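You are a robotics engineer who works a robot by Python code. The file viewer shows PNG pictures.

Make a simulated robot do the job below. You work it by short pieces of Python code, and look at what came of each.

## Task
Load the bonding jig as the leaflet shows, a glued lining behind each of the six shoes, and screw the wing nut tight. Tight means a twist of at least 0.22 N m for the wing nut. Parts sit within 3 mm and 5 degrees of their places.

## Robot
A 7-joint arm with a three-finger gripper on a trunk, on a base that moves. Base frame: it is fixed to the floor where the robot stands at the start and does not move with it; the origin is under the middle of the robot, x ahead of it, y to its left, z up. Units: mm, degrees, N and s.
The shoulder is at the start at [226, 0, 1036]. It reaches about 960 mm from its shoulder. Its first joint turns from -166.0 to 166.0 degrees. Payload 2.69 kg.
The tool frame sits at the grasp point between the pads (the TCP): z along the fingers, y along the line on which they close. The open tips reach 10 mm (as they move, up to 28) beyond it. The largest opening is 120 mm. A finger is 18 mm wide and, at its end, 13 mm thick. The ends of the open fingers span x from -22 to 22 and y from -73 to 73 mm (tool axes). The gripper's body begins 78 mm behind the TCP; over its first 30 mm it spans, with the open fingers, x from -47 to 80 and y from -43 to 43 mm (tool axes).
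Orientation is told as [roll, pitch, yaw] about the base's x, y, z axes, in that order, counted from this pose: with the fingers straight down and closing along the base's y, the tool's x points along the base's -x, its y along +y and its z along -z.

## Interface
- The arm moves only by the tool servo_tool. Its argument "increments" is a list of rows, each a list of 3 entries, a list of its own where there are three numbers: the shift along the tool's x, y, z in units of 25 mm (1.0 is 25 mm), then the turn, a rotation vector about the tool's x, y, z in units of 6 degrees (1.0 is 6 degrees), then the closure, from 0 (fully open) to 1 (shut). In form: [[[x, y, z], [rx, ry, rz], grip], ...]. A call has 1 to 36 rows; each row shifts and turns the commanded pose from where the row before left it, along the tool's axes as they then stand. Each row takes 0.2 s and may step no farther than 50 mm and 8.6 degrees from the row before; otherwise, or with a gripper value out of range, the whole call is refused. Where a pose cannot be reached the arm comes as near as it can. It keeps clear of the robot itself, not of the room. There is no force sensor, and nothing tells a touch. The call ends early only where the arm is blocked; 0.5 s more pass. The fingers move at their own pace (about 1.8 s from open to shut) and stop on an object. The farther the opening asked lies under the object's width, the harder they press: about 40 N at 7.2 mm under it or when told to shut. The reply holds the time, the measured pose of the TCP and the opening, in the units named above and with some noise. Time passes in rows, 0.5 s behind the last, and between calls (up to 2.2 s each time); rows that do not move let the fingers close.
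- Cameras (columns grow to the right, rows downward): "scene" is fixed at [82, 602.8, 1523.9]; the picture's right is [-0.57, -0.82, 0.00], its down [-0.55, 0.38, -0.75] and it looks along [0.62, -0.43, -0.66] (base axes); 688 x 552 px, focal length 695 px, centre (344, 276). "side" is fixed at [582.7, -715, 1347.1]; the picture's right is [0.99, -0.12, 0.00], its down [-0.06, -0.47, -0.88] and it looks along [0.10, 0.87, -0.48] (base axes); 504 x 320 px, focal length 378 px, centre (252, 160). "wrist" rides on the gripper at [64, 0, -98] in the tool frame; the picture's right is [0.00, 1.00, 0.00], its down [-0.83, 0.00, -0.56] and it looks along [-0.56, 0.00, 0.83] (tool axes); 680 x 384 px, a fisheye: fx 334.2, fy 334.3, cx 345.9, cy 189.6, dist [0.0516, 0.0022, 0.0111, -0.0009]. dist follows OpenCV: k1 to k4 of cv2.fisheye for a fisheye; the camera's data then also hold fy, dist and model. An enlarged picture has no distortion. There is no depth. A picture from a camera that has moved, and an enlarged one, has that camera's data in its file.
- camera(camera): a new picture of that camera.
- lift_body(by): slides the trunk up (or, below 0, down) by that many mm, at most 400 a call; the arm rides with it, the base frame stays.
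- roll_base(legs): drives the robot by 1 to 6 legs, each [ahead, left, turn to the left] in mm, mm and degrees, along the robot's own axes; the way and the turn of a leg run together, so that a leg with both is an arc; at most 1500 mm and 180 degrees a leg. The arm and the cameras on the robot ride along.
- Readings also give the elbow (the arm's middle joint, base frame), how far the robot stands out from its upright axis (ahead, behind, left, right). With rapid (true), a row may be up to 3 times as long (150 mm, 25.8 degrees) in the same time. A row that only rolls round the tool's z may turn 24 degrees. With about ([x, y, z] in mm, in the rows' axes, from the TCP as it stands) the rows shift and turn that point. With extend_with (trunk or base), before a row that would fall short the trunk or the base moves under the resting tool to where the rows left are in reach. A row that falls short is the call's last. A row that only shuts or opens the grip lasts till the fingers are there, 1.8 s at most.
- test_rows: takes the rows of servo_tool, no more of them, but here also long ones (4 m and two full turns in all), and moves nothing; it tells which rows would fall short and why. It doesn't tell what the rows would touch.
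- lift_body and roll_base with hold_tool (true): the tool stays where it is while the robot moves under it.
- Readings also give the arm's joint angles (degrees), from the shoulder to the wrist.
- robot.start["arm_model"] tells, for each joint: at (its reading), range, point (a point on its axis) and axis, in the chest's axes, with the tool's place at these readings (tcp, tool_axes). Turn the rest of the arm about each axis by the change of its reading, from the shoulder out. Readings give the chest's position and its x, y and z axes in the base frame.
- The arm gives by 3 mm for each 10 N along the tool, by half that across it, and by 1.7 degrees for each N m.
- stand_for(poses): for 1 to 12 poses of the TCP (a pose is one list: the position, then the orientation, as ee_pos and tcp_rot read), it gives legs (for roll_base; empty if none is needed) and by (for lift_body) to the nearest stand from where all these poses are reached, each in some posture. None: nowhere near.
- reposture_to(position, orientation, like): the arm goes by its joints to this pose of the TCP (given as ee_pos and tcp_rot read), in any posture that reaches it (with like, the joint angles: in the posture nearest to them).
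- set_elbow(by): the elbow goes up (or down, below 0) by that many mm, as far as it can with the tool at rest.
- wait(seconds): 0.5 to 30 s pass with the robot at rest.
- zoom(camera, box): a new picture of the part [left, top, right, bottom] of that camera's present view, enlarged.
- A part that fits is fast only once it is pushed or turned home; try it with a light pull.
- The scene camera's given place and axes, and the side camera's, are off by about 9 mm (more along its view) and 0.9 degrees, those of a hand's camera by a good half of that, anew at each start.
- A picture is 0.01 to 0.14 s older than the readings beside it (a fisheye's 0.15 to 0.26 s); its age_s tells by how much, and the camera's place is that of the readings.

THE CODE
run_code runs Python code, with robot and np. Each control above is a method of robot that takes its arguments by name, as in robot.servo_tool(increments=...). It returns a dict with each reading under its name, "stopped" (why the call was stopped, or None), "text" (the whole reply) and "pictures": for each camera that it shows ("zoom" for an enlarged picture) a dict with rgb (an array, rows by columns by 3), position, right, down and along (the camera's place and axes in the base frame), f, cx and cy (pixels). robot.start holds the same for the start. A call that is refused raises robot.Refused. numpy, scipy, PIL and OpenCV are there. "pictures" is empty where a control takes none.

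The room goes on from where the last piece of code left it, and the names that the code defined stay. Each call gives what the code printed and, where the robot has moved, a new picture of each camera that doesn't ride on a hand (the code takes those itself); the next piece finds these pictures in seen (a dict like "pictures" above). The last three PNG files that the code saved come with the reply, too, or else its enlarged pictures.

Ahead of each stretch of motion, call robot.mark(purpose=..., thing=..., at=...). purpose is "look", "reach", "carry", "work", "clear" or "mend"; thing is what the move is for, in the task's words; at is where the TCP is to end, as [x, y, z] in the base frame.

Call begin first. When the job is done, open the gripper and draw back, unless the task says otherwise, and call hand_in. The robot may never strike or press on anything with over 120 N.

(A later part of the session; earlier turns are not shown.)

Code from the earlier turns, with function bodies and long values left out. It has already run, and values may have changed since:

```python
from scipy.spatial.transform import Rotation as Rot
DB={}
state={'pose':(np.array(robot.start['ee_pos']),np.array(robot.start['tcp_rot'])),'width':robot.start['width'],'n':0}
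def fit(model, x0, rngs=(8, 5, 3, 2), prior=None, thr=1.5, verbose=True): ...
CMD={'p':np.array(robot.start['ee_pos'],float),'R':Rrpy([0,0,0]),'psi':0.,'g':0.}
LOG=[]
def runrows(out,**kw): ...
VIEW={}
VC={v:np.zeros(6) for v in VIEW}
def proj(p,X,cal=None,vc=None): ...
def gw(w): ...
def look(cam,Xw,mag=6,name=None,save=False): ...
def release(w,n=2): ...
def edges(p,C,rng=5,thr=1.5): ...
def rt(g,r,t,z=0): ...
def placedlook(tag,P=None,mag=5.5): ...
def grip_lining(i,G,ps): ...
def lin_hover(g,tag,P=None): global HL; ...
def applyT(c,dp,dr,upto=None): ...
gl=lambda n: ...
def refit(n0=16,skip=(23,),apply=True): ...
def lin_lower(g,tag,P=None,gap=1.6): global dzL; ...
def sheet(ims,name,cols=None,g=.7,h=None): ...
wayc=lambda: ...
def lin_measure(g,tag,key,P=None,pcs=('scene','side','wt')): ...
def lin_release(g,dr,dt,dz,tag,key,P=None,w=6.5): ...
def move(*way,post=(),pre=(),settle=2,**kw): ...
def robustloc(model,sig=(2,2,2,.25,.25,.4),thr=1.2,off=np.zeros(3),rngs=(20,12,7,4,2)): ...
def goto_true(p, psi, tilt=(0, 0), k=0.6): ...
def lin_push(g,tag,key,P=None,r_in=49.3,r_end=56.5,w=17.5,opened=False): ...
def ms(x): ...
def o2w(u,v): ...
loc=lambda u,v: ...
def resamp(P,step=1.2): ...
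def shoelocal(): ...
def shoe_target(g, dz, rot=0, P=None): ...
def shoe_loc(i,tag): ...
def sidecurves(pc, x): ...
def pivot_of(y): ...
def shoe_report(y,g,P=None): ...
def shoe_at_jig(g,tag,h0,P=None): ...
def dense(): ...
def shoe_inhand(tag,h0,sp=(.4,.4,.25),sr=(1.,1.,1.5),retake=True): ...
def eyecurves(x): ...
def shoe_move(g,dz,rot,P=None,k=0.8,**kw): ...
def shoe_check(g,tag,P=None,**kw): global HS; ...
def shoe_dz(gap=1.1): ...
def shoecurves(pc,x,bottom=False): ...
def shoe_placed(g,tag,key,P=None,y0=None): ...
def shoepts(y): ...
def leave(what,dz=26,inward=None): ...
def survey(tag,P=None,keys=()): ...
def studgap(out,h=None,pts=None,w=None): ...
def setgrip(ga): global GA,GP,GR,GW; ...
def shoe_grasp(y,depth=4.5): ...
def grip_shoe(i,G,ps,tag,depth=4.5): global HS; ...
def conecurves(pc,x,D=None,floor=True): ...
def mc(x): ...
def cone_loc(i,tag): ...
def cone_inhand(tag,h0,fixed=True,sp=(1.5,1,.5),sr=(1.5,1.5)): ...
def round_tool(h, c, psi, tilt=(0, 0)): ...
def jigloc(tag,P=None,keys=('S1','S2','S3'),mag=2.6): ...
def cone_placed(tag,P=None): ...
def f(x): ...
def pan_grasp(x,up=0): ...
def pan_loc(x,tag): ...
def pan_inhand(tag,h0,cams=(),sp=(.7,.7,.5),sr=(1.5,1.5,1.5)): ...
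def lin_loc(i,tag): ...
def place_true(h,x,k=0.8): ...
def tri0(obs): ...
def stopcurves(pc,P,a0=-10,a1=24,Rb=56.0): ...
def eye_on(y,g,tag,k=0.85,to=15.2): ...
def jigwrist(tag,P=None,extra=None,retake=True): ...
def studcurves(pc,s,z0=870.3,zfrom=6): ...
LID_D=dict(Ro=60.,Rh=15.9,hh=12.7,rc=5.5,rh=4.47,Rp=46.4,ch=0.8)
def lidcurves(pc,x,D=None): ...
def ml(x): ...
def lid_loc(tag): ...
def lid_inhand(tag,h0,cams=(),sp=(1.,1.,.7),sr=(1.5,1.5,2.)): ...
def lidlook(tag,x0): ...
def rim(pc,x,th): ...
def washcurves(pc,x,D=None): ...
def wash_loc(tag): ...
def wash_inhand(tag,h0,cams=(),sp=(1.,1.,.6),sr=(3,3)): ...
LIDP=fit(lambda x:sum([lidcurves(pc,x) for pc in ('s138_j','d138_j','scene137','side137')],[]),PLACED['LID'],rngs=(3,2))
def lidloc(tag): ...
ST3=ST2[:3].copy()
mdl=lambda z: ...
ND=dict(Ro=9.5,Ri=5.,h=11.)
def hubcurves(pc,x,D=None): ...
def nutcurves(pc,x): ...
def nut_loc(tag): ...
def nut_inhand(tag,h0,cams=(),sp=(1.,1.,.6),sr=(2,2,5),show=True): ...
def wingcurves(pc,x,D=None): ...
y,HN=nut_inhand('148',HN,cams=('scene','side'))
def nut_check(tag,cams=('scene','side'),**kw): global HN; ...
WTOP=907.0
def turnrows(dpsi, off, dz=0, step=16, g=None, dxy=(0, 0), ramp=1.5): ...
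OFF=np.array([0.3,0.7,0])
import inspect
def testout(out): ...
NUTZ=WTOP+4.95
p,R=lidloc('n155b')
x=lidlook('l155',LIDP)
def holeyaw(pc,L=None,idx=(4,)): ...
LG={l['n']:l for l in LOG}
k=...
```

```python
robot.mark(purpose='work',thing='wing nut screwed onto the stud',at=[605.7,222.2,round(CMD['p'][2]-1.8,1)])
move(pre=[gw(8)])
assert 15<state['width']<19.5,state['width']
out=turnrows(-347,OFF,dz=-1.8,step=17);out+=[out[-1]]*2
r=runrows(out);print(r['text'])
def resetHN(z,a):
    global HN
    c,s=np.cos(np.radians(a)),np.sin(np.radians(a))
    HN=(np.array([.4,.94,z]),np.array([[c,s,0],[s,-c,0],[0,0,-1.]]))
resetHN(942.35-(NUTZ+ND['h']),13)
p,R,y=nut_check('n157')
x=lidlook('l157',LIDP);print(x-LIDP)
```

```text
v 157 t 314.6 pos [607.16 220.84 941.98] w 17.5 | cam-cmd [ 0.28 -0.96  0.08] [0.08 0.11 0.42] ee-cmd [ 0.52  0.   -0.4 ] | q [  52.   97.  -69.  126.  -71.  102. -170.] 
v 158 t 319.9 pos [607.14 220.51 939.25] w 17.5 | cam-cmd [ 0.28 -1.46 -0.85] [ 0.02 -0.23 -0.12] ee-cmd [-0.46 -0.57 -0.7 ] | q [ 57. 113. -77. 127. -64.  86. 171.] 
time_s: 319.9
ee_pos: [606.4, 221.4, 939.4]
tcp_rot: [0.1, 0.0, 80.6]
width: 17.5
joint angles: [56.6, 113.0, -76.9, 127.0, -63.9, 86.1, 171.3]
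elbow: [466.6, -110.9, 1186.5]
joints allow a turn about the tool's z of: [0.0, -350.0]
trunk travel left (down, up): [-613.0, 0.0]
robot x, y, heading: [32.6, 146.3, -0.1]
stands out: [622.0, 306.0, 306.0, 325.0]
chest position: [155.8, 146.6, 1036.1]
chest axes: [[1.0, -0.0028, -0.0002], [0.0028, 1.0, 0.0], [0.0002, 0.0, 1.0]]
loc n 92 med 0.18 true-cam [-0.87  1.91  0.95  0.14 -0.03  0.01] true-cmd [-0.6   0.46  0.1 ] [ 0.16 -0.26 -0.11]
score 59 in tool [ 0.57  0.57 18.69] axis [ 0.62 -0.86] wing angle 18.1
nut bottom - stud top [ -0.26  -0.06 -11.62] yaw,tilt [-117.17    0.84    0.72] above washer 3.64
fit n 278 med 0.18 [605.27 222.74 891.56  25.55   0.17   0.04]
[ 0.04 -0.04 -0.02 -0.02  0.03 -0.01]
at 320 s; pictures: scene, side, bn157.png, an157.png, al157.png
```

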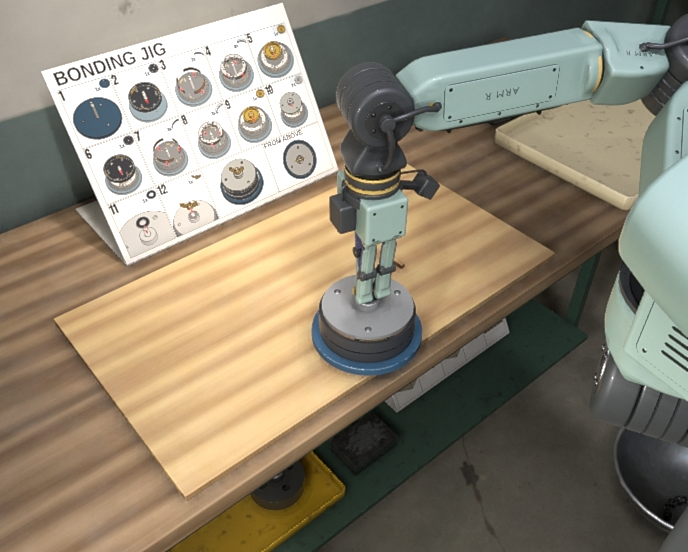

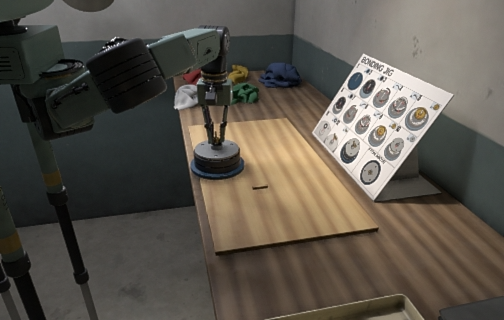

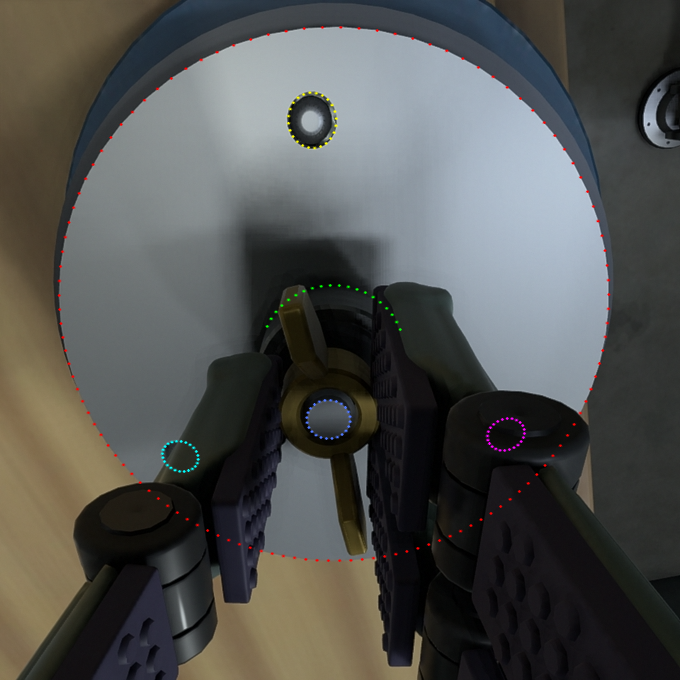

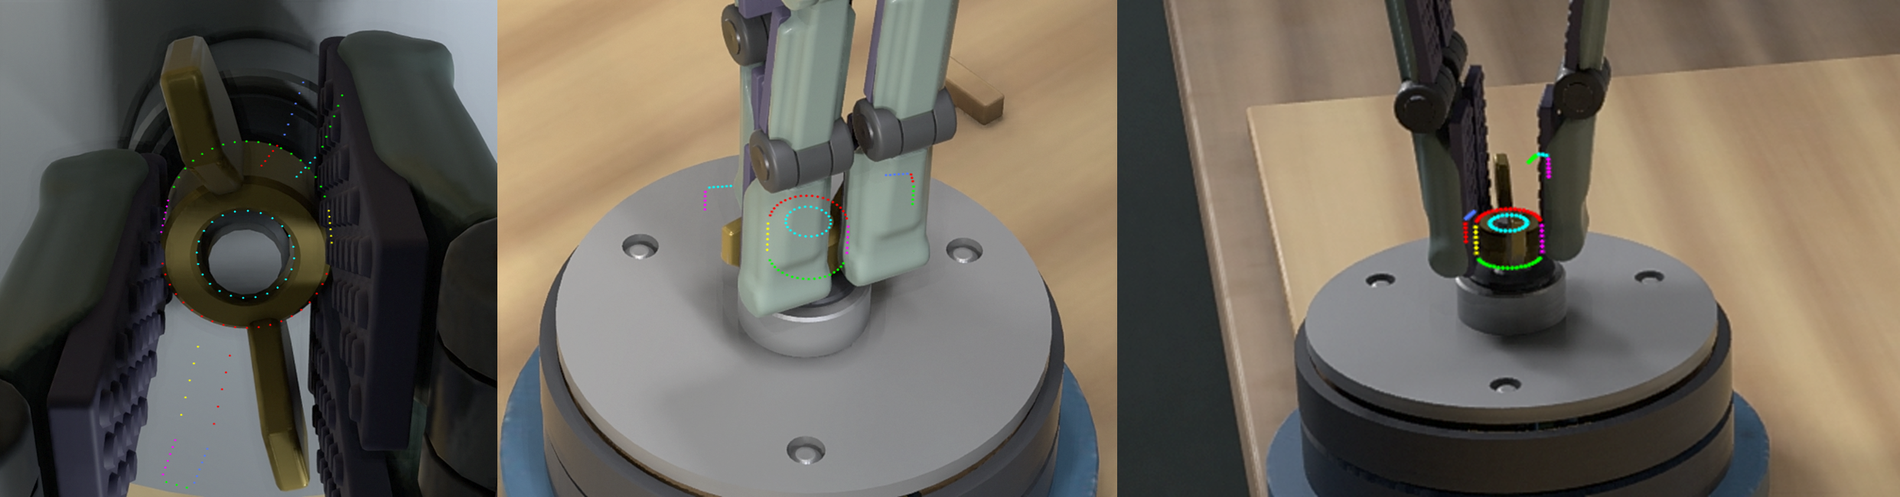

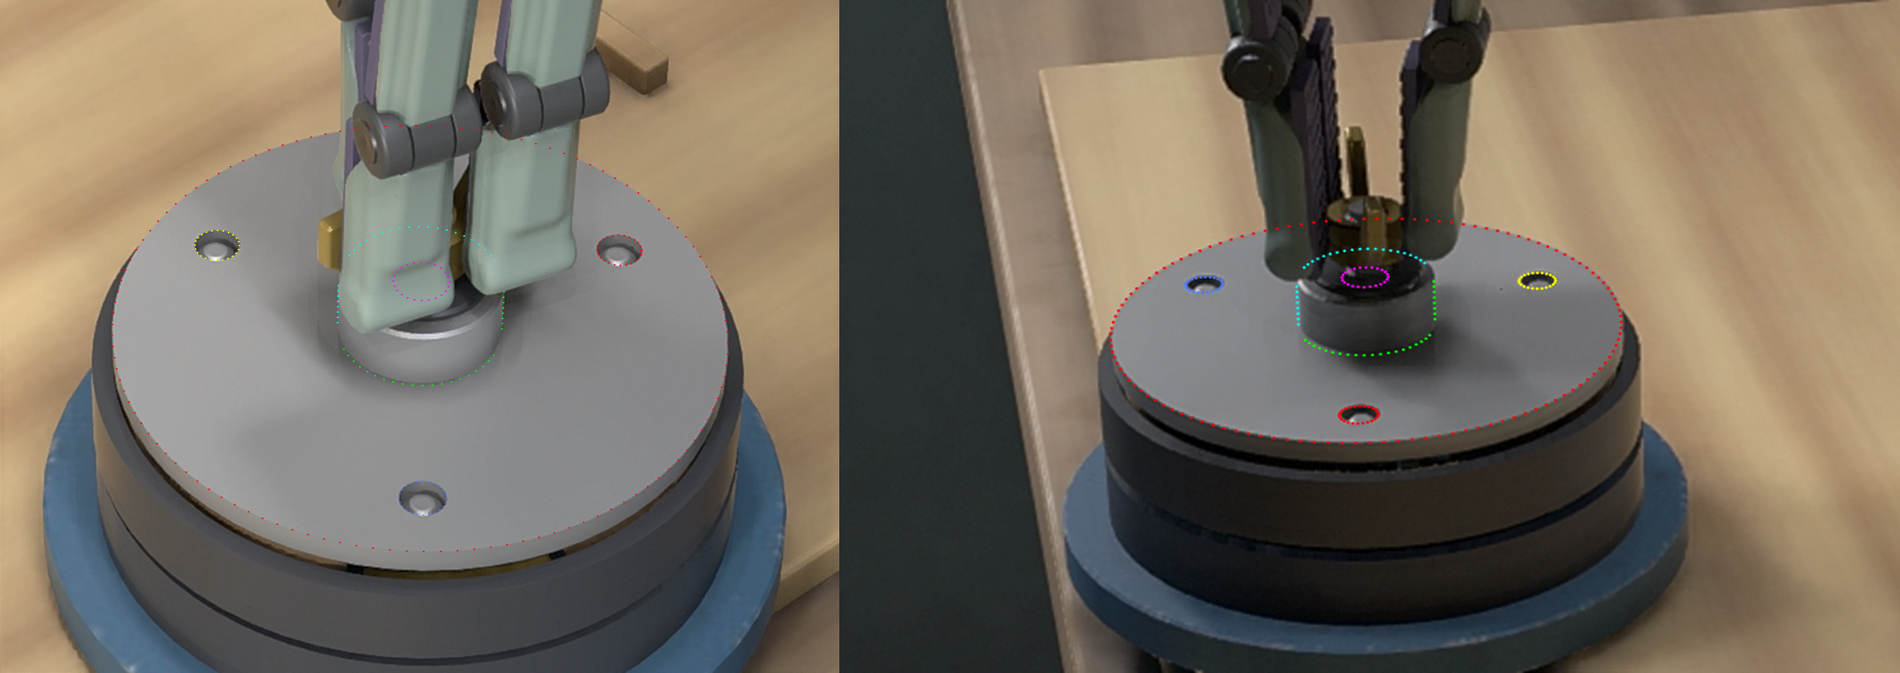

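```python
resetHN(18.6,-14)
p,R,y=nut_check('n158')
```

```text
loc n 88 med 0.16 true-cam [-0.83  1.94  0.98  0.13 -0.01  0.04] true-cmd [-0.55  0.48  0.13] [ 0.15 -0.24 -0.08]
score 70 in tool [ 0.59  0.56 18.62] axis [ 0.08 -0.07] wing angle -13.3
nut bottom - stud top [ -0.09  -0.18 -11.53] yaw,tilt [-85.74   0.18   0.05] above washer 3.73
at 320 s; pictures: bn158.png, an158.png
```

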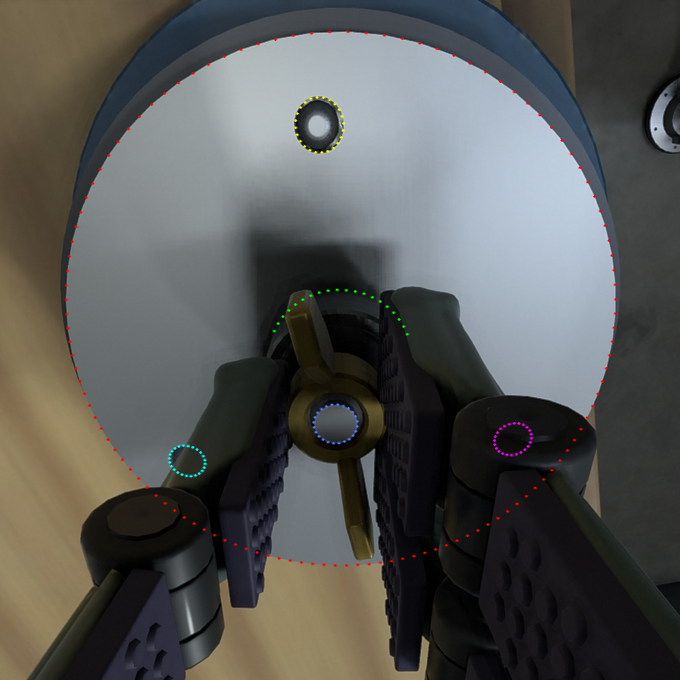

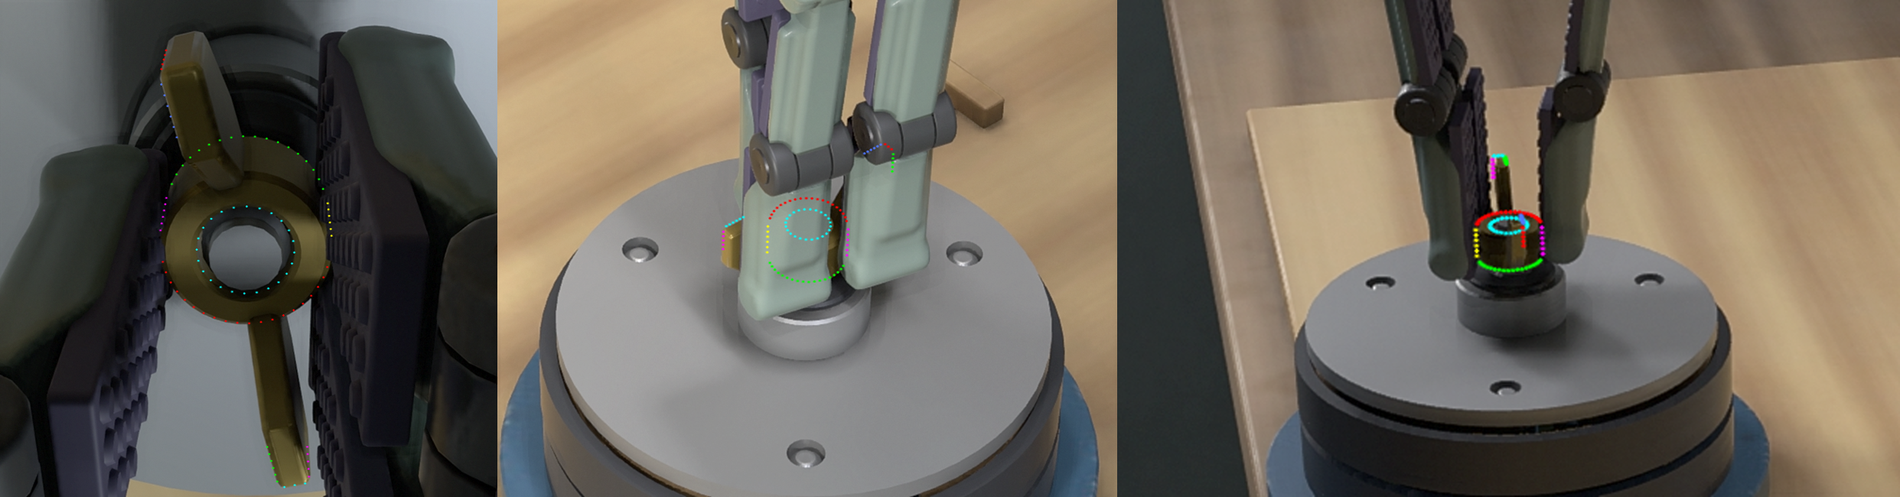

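```python
def regrip(tag,nutz,psi,tipabove=2.5):
    zt=nutz+tipabove+27.45
    robot.mark(purpose='reach',thing='wing nut, regrip for the next turn',at=[605.7,222.2,round(zt,1)])
    release(62,n=1)
    out=turnrows(psi-CMD['psi'],OFF,dz=zt-0.3-CMD['p'][2],step=21,g=gw(62));out+=[out[-1]]*2
    runrows(out)
    p,R=lidloc(tag);e=R.T@(ST3-p);print('stud in tool',e,'true z',p[2],'want',zt)
    return p,R,e,zt
def stroke(tag,p,R,e,zt,nutz,dpsi,dz,a,step=17):
    assert abs(e[0]-.45)<2.5 and abs(e[1]-.8)<1.5 and -1.2<p[2]-zt<2.5,'off centre'
    robot.mark(purpose='work',thing='wing nut screwed onto the stud',at=[605.7,222.2,round(p[2]+dz,1)])
    move(pre=[gw(8)])
    assert 15<state['width']<19.5,state['width']
    out=turnrows(dpsi,OFF,dz=dz,step=step);out+=[out[-1]]*2
    r=runrows(out)
    resetHN(p[2]-(nutz+ND['h']),a)
    p,R,y=nut_check('n'+tag)
    x=lidlook('l'+tag,LIDP);print('lid moved',x-LIDP);return p,R,y,x
NUTZ=WTOP+3.68
p,R,e,zt=regrip('r159',NUTZ,68)
p,R,y,x=stroke('161',p,R,e,zt,NUTZ,-347,-1.7,-16)
```

```text
v 159 t 321.6 pos [607.16 220.54 939.48] w 62.5 | cam-cmd [ 0.3  -1.43 -0.62] [ 0.04 -0.28 -0.15] ee-cmd [-0.46 -0.47 -0.5 ] | q [ 57. 113. -77. 127. -64.  86. 171.] 
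v 160 t 325.9 pos [607.82 220.81 939.74] w 62.5 | cam-cmd [ 0.94 -0.99 -0.59] [ 0.19 -0.02  0.38] ee-cmd [ 0.02 -0.9  -1.13] | q [  51.   95.  -69.  127.  -73.  104. -169.] 
loc n 110 med 0.15 true-cam [-0.96  1.02  0.37  0.1  -0.1  -0.42] true-cmd [-0.01  0.03 -0.22] [ 0.28 -0.12 -0.04]
stud in tool [ 0.13  1.12 17.86] true z 940.1113610830655 want 940.63
v 161 t 327.3 pos [607.21 221.37 939.65] w 17.6 | cam-cmd [ 0.33 -0.43 -0.68] [0.21 0.01 0.44] ee-cmd [-0.58 -0.3  -1.23] | q [  51.   95.  -69.  127.  -73.  104. -169.] 
v 162 t 332.2 pos [607.18 221.52 938.  ] w 17.6 | cam-cmd [ 0.32 -0.45 -0.63] [ 0.19  0.01 -0.07] ee-cmd [-0.36  0.73 -0.03] | q [ 57. 114. -77. 127. -63.  85. 171.] 
loc n 87 med 0.21 true-cam [-0.85  1.04  0.4   0.1  -0.08  0.04] true-cmd [-0.52  0.59 -0.22] [ 0.29 -0.07 -0.03]
score 73 in tool [ 0.76  0.53 18.29] axis [ 0.31 -0.29] wing angle -15.4
nut bottom - stud top [ -0.18  -0.12 -13.02] yaw,tilt [-83.58   0.58   0.4 ] above washer 2.24
fit n 283 med 0.18 [605.3  222.73 891.56  25.56   0.18   0.03]
lid moved [ 0.07 -0.06 -0.02 -0.01  0.04 -0.02]
at 332 s; pictures: scene, side, bn161.png, an161.png, al161.png
```

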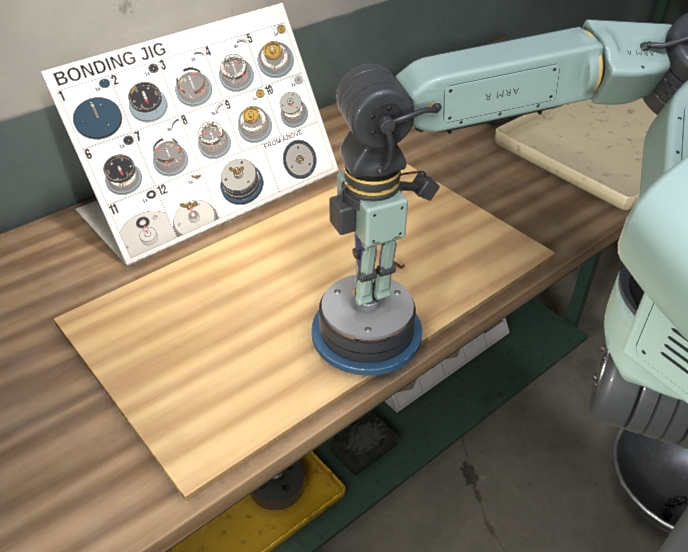

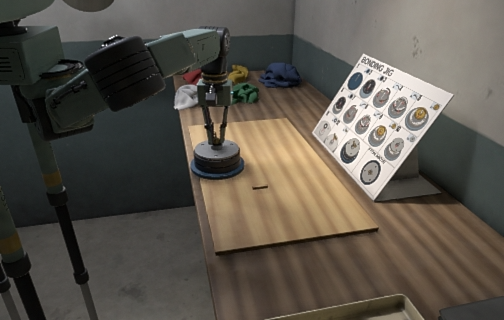

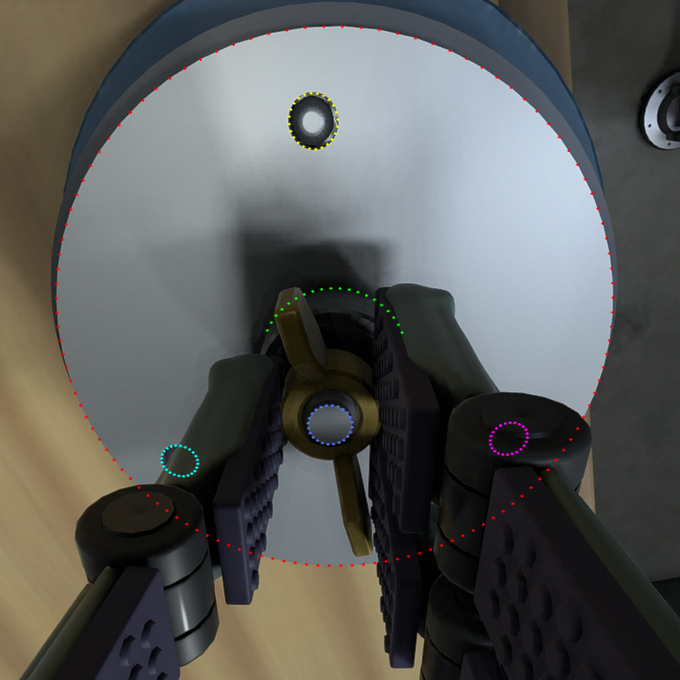

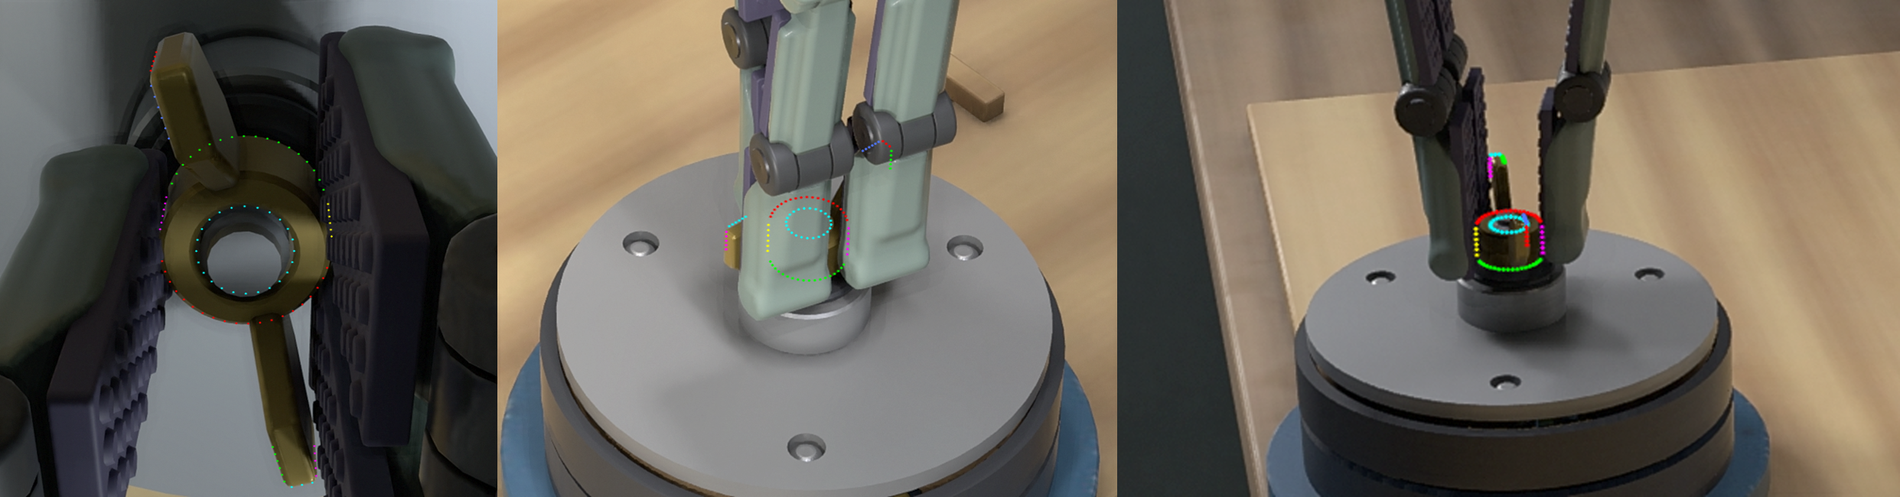

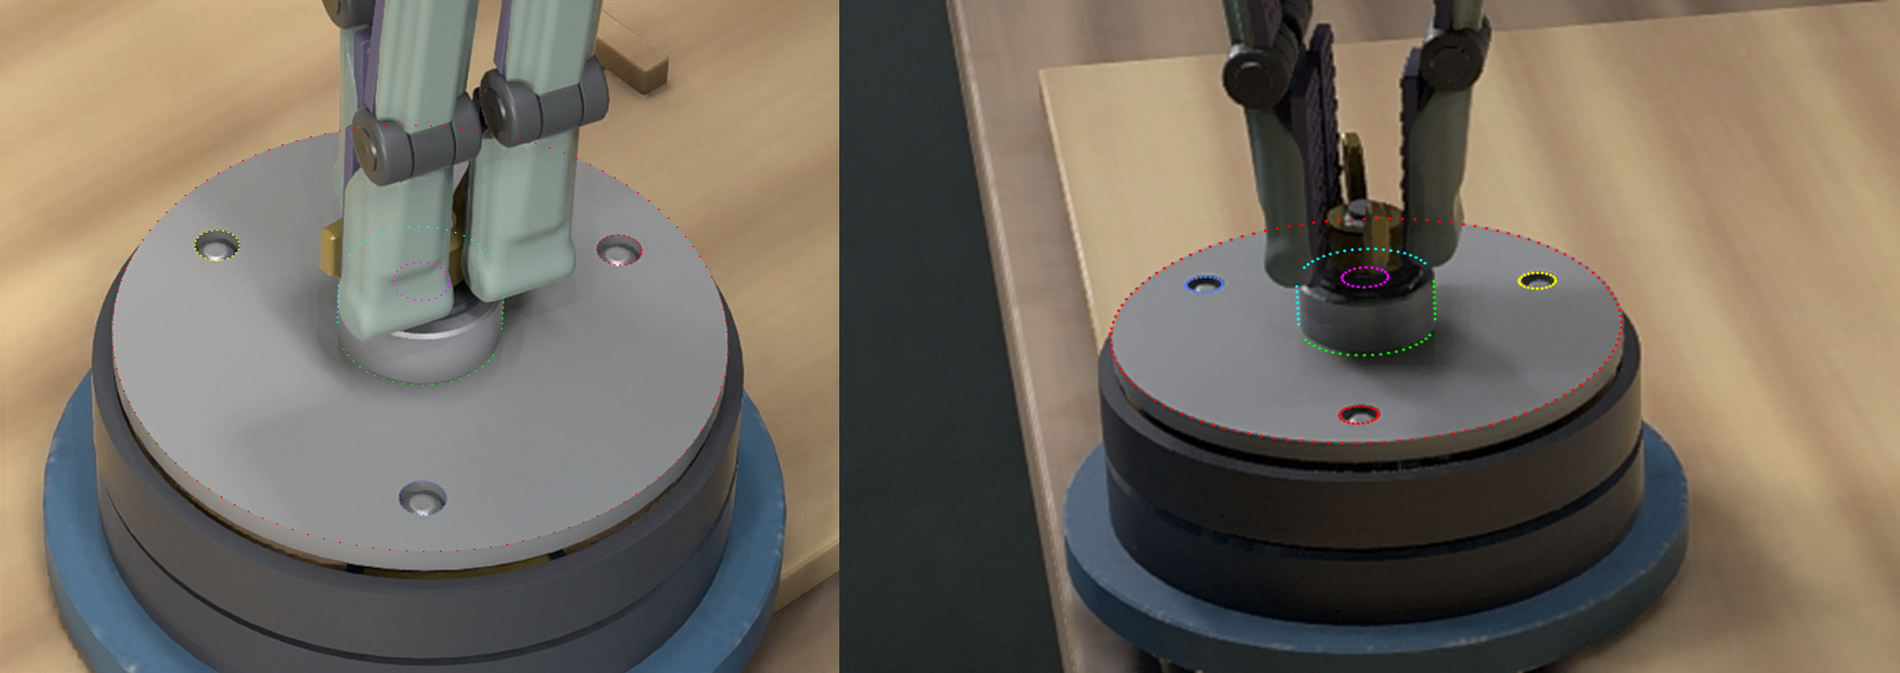

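```python
NUTZ=WTOP+2.24
p,R,e,zt=regrip('r163',NUTZ,68,tipabove=3.2)
look('side',[605.7,222.2,912],6,'sideopen163')
p,R,y,x=stroke('165',p,R,e,zt,NUTZ,-290,-1.4,-15.4)
```

```text
v 163 t 333.4 pos [607.15 221.5  937.99] w 62.4 | cam-cmd [ 0.29 -0.47 -0.64] [ 0.18  0.01 -0.13] ee-cmd [-0.36  0.63 -0.03] | q [ 57. 114. -77. 127. -63.  85. 171.] 
v 164 t 337.7 pos [607.16 222.48 940.71] w 62.4 | cam-cmd [0.27 0.68 1.12] [0.09 0.04 0.24] ee-cmd [0.22 0.9  1.31] | q [  51.   96.  -69.  127.  -72.  103. -170.] 
loc n 104 med 0.13 true-cam [-0.34  0.07  0.07  0.06 -0.06 -0.21] true-cmd [-0.07  0.75  1.19] [ 0.15 -0.01  0.03]
stud in tool [ 0.73  0.79 18.53] true z 940.7785367009154 want 939.8900000000001
v 165 t 339.1 pos [606.87 222.92 940.44] w 17.1 | cam-cmd [-0.01  1.12  0.85] [0.12 0.06 0.2 ] ee-cmd [-0.08  1.3   1.11] | q [  51.   96.  -69.  127.  -72.  103. -169.] 
v 166 t 343.4 pos [606.42 223.29 940.37] w 17.1 | cam-cmd [0.06 0.78 2.18] [ 0.17 -0.12 -0.1 ] ee-cmd [ 0.73 -0.2   1.01] | q [ 55. 108. -75. 127. -66.  90. 116.] 
loc n 117 med 0.19 true-cam [-1.16  0.02 -1.07  0.17  0.02  0.16] true-cmd [-1.1   0.8   1.11] [ 0.34 -0.1   0.07]
score 64 in tool [ 1.26  0.71 20.79] axis [1.48 0.09] wing angle -15.0
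nut bottom - stud top [ -0.29   0.09 -14.63] yaw,tilt [-26.92   1.34   1.17] above washer 0.62
fit n 285 med 0.18 [605.32 222.67 891.57  25.51   0.17   0.03]
lid moved [ 0.09 -0.12 -0.02 -0.06  0.03 -0.02]
at 343 s; pictures: scene, side, bn165.png, an165.png, al165.png
```

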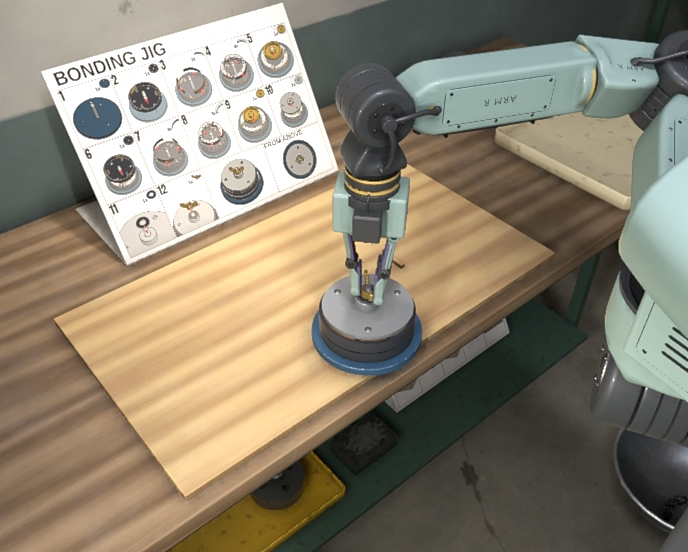

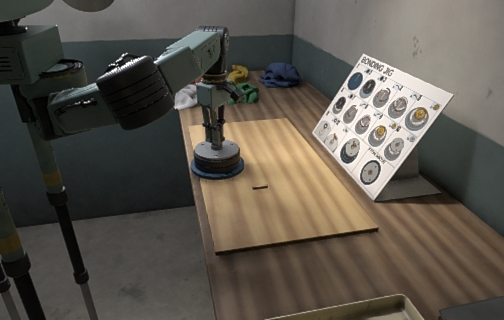

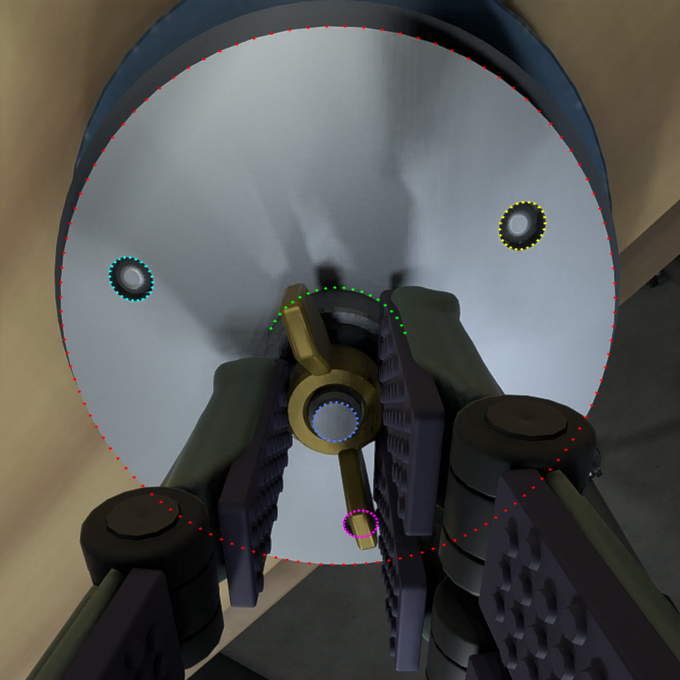

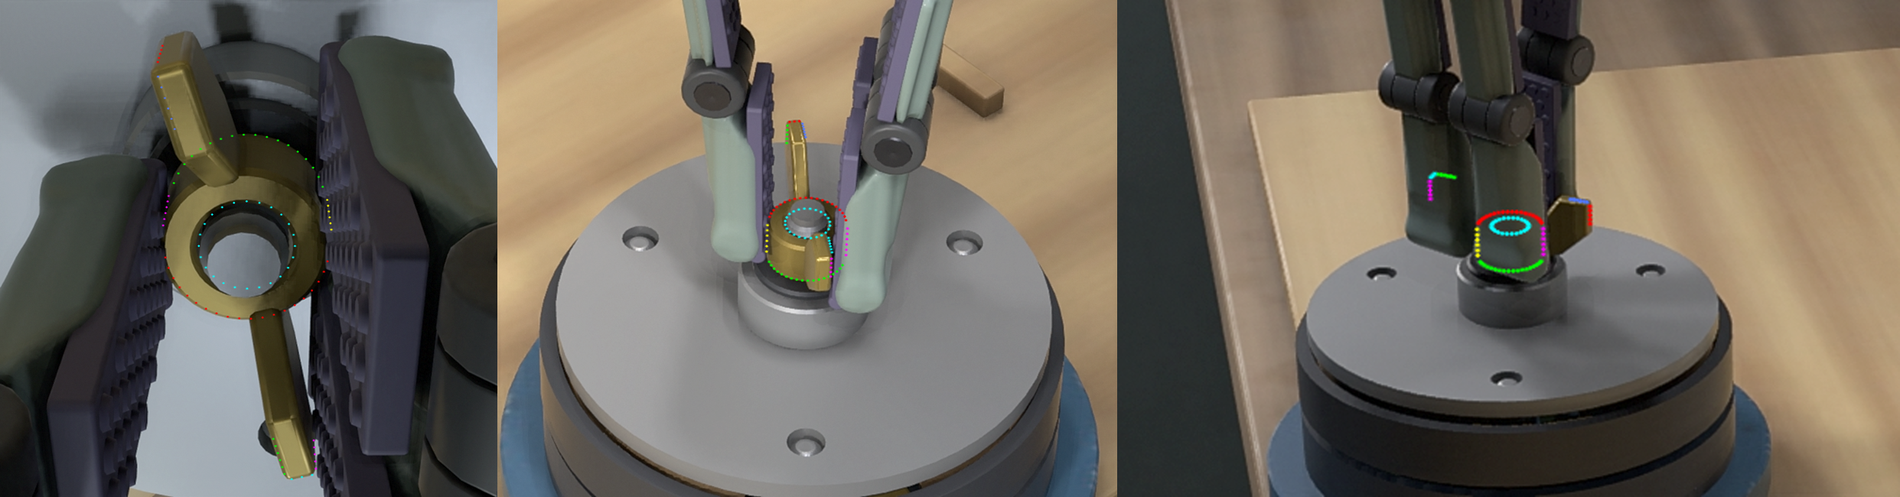

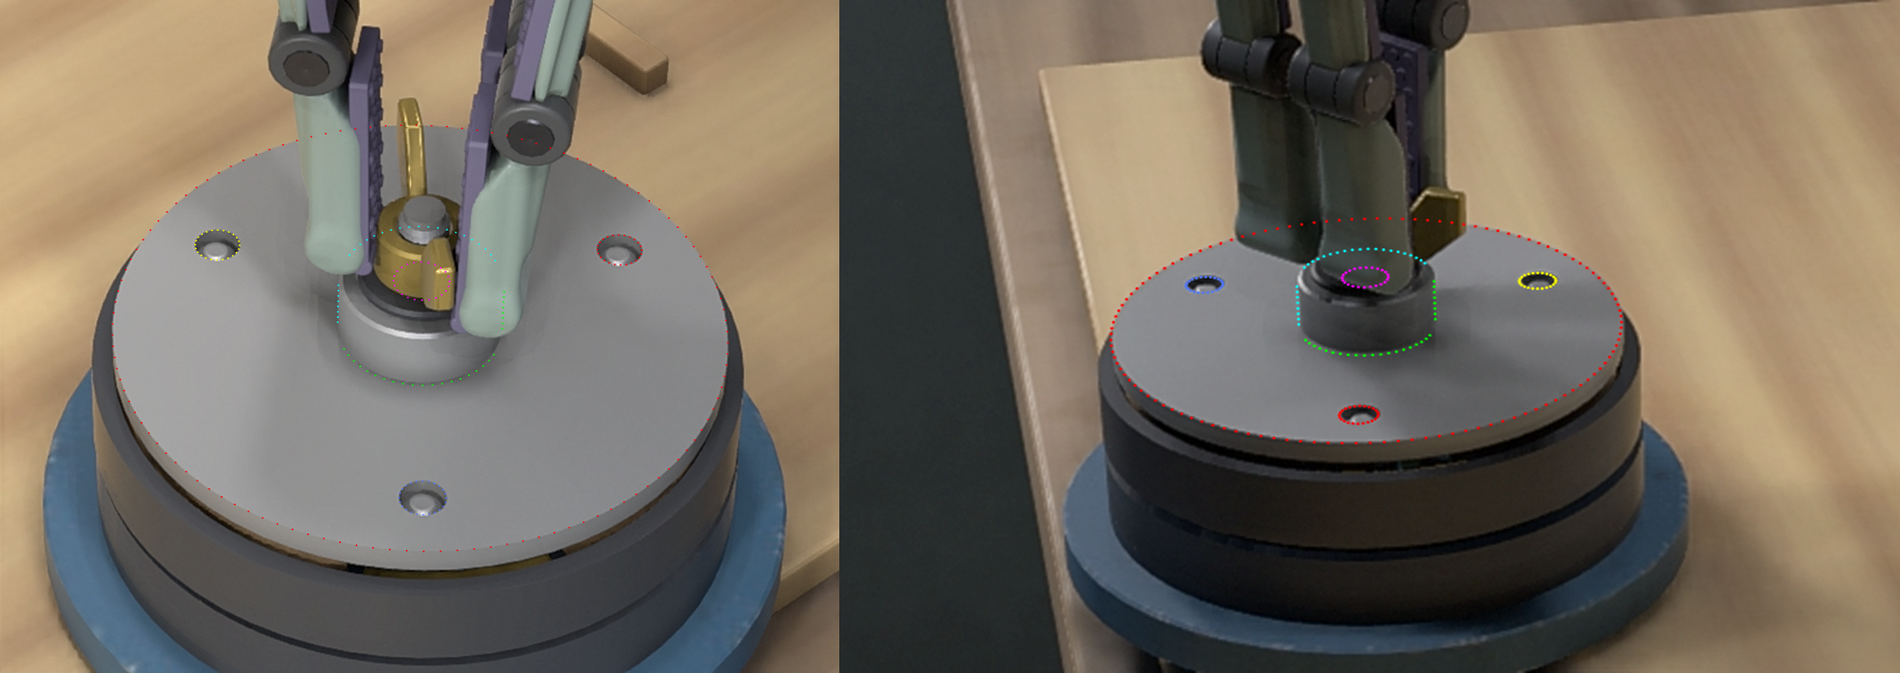

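```python
from PIL import Image
def crop(pc,X,half,up,g=.7):
    p=DB[pc];u,v=proj(p,np.array(X,float));im=p['rgb'].astype(float)/255
    u,v=int(u),int(v);c=im[max(0,v-half):v+half,max(0,u-half):u+half]**g
    return np.array(Image.fromarray((c*255).astype('uint8')).resize((c.shape[1]*up,c.shape[0]*up),Image.BICUBIC))
look('scene',[605.7,222.2,912],6,'g166')
a=crop('g166',[605.7,222.2,912],110,4,.6);b=crop('sideopen163',[605.7,222.2,912],55,8,.5)
Image.fromarray(np.hstack([a,b])).save('gap.png')
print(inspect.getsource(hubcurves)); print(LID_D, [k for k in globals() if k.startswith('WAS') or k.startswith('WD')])
```

```text
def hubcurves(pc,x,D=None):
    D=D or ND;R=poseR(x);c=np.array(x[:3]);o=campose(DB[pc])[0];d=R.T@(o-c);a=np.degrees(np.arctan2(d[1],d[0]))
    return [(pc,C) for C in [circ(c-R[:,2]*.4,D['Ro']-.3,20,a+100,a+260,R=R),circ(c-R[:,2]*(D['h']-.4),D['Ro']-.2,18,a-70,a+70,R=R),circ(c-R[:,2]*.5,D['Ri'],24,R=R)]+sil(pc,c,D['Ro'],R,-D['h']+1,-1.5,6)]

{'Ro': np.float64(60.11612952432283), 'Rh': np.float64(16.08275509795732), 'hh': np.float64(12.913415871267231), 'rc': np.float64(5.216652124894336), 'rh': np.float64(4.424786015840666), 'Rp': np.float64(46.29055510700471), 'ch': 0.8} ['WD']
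at 343 s; pictures: gap.png
```

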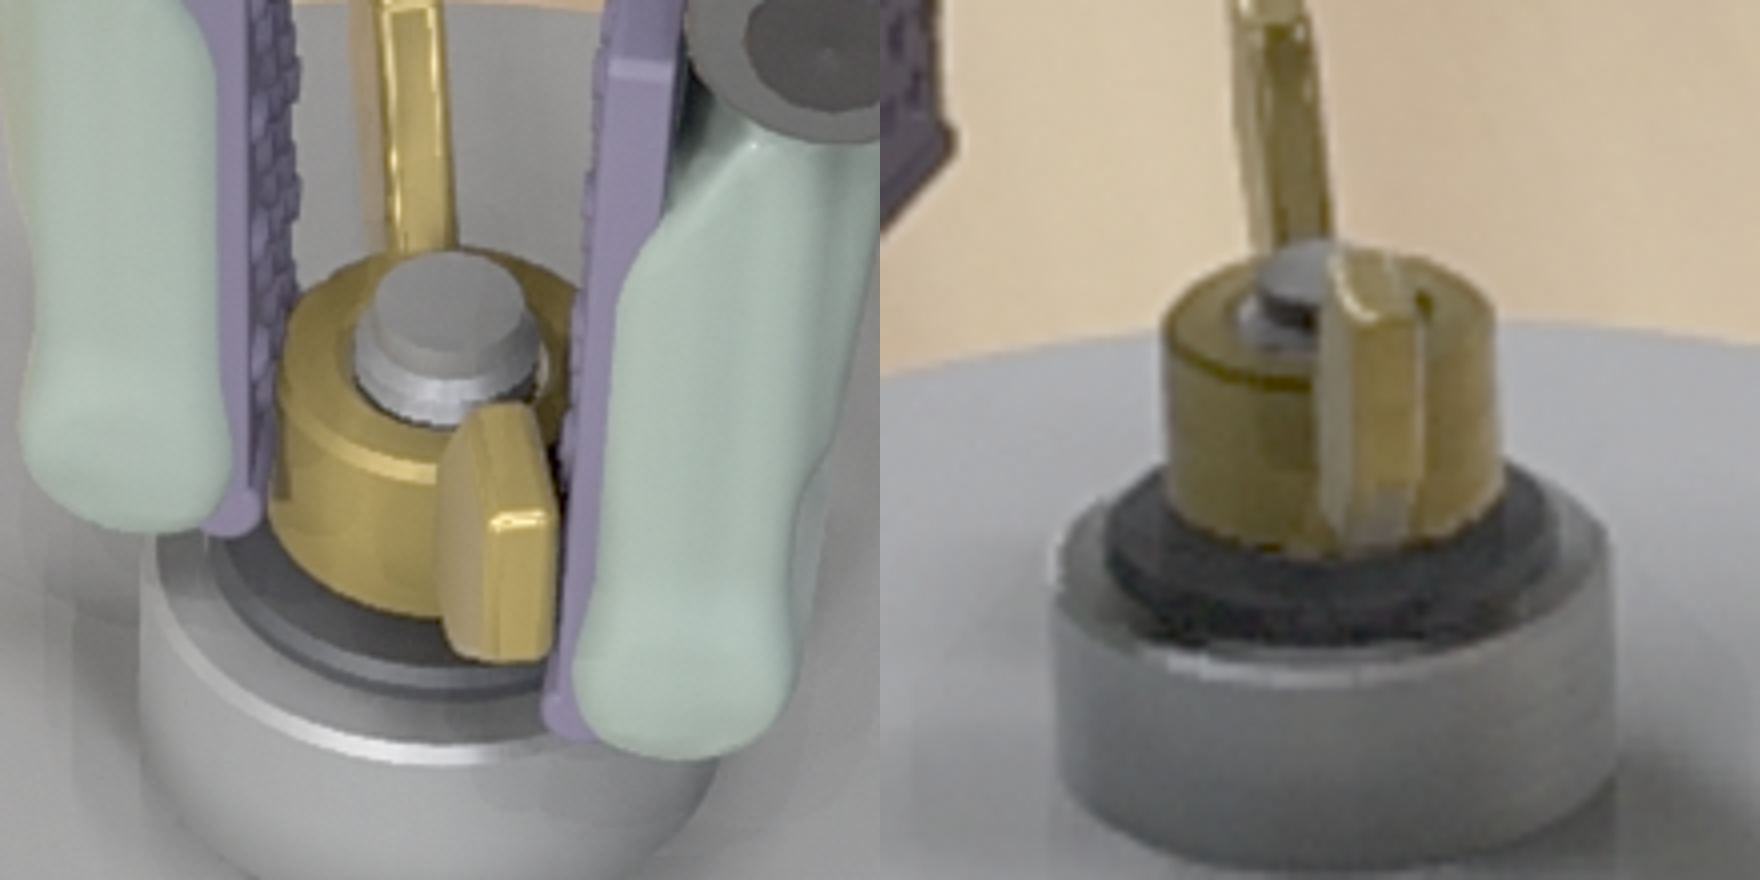

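```python
def give(tag,fixed=True):
    global LIDP
    x=lidlook('l'+tag,LIDP);d=x-LID0;LIDP=x
    look('wrist',LIDP[:3]+CMD['R'][:,0]*12,2.2,'wl'+tag)
    p,R=lidloc(tag)
    hy=holeyaw('wl'+tag)
    dR=np.degrees(Rot.from_matrix(R@CMD['R'].T).as_rotvec())[2]-hy[1]
    cR=np.degrees(Rot.from_matrix(VIEW[state['n']][1]@CMD['R'].T).as_rotvec())[2]
    print('psi',round(CMD['psi'],1),'| lid since start',np.round(d,2),'| give: picture %.2f (n %d), camera data %.2f'%(dR,hy[0],cR),'| true z %.2f cmd z %.2f'%(p[2],CMD['p'][2]))
    return dR,cR,d
LID0=LIDP.copy()
give('g166')
robot.mark(purpose='work',thing='wing nut screwed onto the stud',at=[605.7,222.2,939.0])
out=turnrows(-57,OFF,dz=-0.4,step=15);out+=[out[-1]]*2
runrows(out)
give('g167')
y,HN=nut_inhand('167',HN,cams=('scene','side'));print('above washer',y[2]-ND['h']-WTOP,'yaw',y[3])
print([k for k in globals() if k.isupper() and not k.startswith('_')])
```

```text
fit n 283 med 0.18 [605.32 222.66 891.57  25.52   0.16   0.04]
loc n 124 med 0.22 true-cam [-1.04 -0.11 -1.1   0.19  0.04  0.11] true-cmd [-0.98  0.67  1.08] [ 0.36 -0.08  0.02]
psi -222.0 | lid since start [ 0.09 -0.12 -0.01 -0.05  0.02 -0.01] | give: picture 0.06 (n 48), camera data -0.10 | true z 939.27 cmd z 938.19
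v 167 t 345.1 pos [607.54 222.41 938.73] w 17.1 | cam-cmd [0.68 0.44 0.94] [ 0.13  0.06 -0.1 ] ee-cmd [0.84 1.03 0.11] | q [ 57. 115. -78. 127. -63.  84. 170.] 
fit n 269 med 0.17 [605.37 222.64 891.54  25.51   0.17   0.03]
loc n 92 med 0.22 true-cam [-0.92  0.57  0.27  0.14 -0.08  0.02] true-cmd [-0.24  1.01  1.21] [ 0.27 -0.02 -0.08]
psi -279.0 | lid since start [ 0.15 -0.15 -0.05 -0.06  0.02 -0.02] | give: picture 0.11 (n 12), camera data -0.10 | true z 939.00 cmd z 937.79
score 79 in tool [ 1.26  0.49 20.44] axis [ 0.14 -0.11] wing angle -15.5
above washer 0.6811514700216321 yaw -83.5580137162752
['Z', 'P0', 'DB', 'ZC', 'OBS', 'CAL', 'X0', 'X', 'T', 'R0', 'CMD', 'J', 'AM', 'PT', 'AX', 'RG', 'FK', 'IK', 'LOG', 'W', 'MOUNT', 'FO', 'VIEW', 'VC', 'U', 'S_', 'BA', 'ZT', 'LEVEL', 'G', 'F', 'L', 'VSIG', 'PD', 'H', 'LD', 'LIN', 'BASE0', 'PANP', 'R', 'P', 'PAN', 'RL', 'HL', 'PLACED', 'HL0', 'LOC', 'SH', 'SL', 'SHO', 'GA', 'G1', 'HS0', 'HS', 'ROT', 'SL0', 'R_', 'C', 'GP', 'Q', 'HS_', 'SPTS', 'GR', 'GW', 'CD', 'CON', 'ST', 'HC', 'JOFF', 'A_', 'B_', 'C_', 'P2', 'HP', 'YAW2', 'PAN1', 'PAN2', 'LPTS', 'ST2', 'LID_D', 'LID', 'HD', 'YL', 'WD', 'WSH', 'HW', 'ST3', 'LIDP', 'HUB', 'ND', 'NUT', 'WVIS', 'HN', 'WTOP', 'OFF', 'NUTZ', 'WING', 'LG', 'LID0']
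at 345 s; pictures: scene, side, alg167.png, bg167.png, a167.png
```

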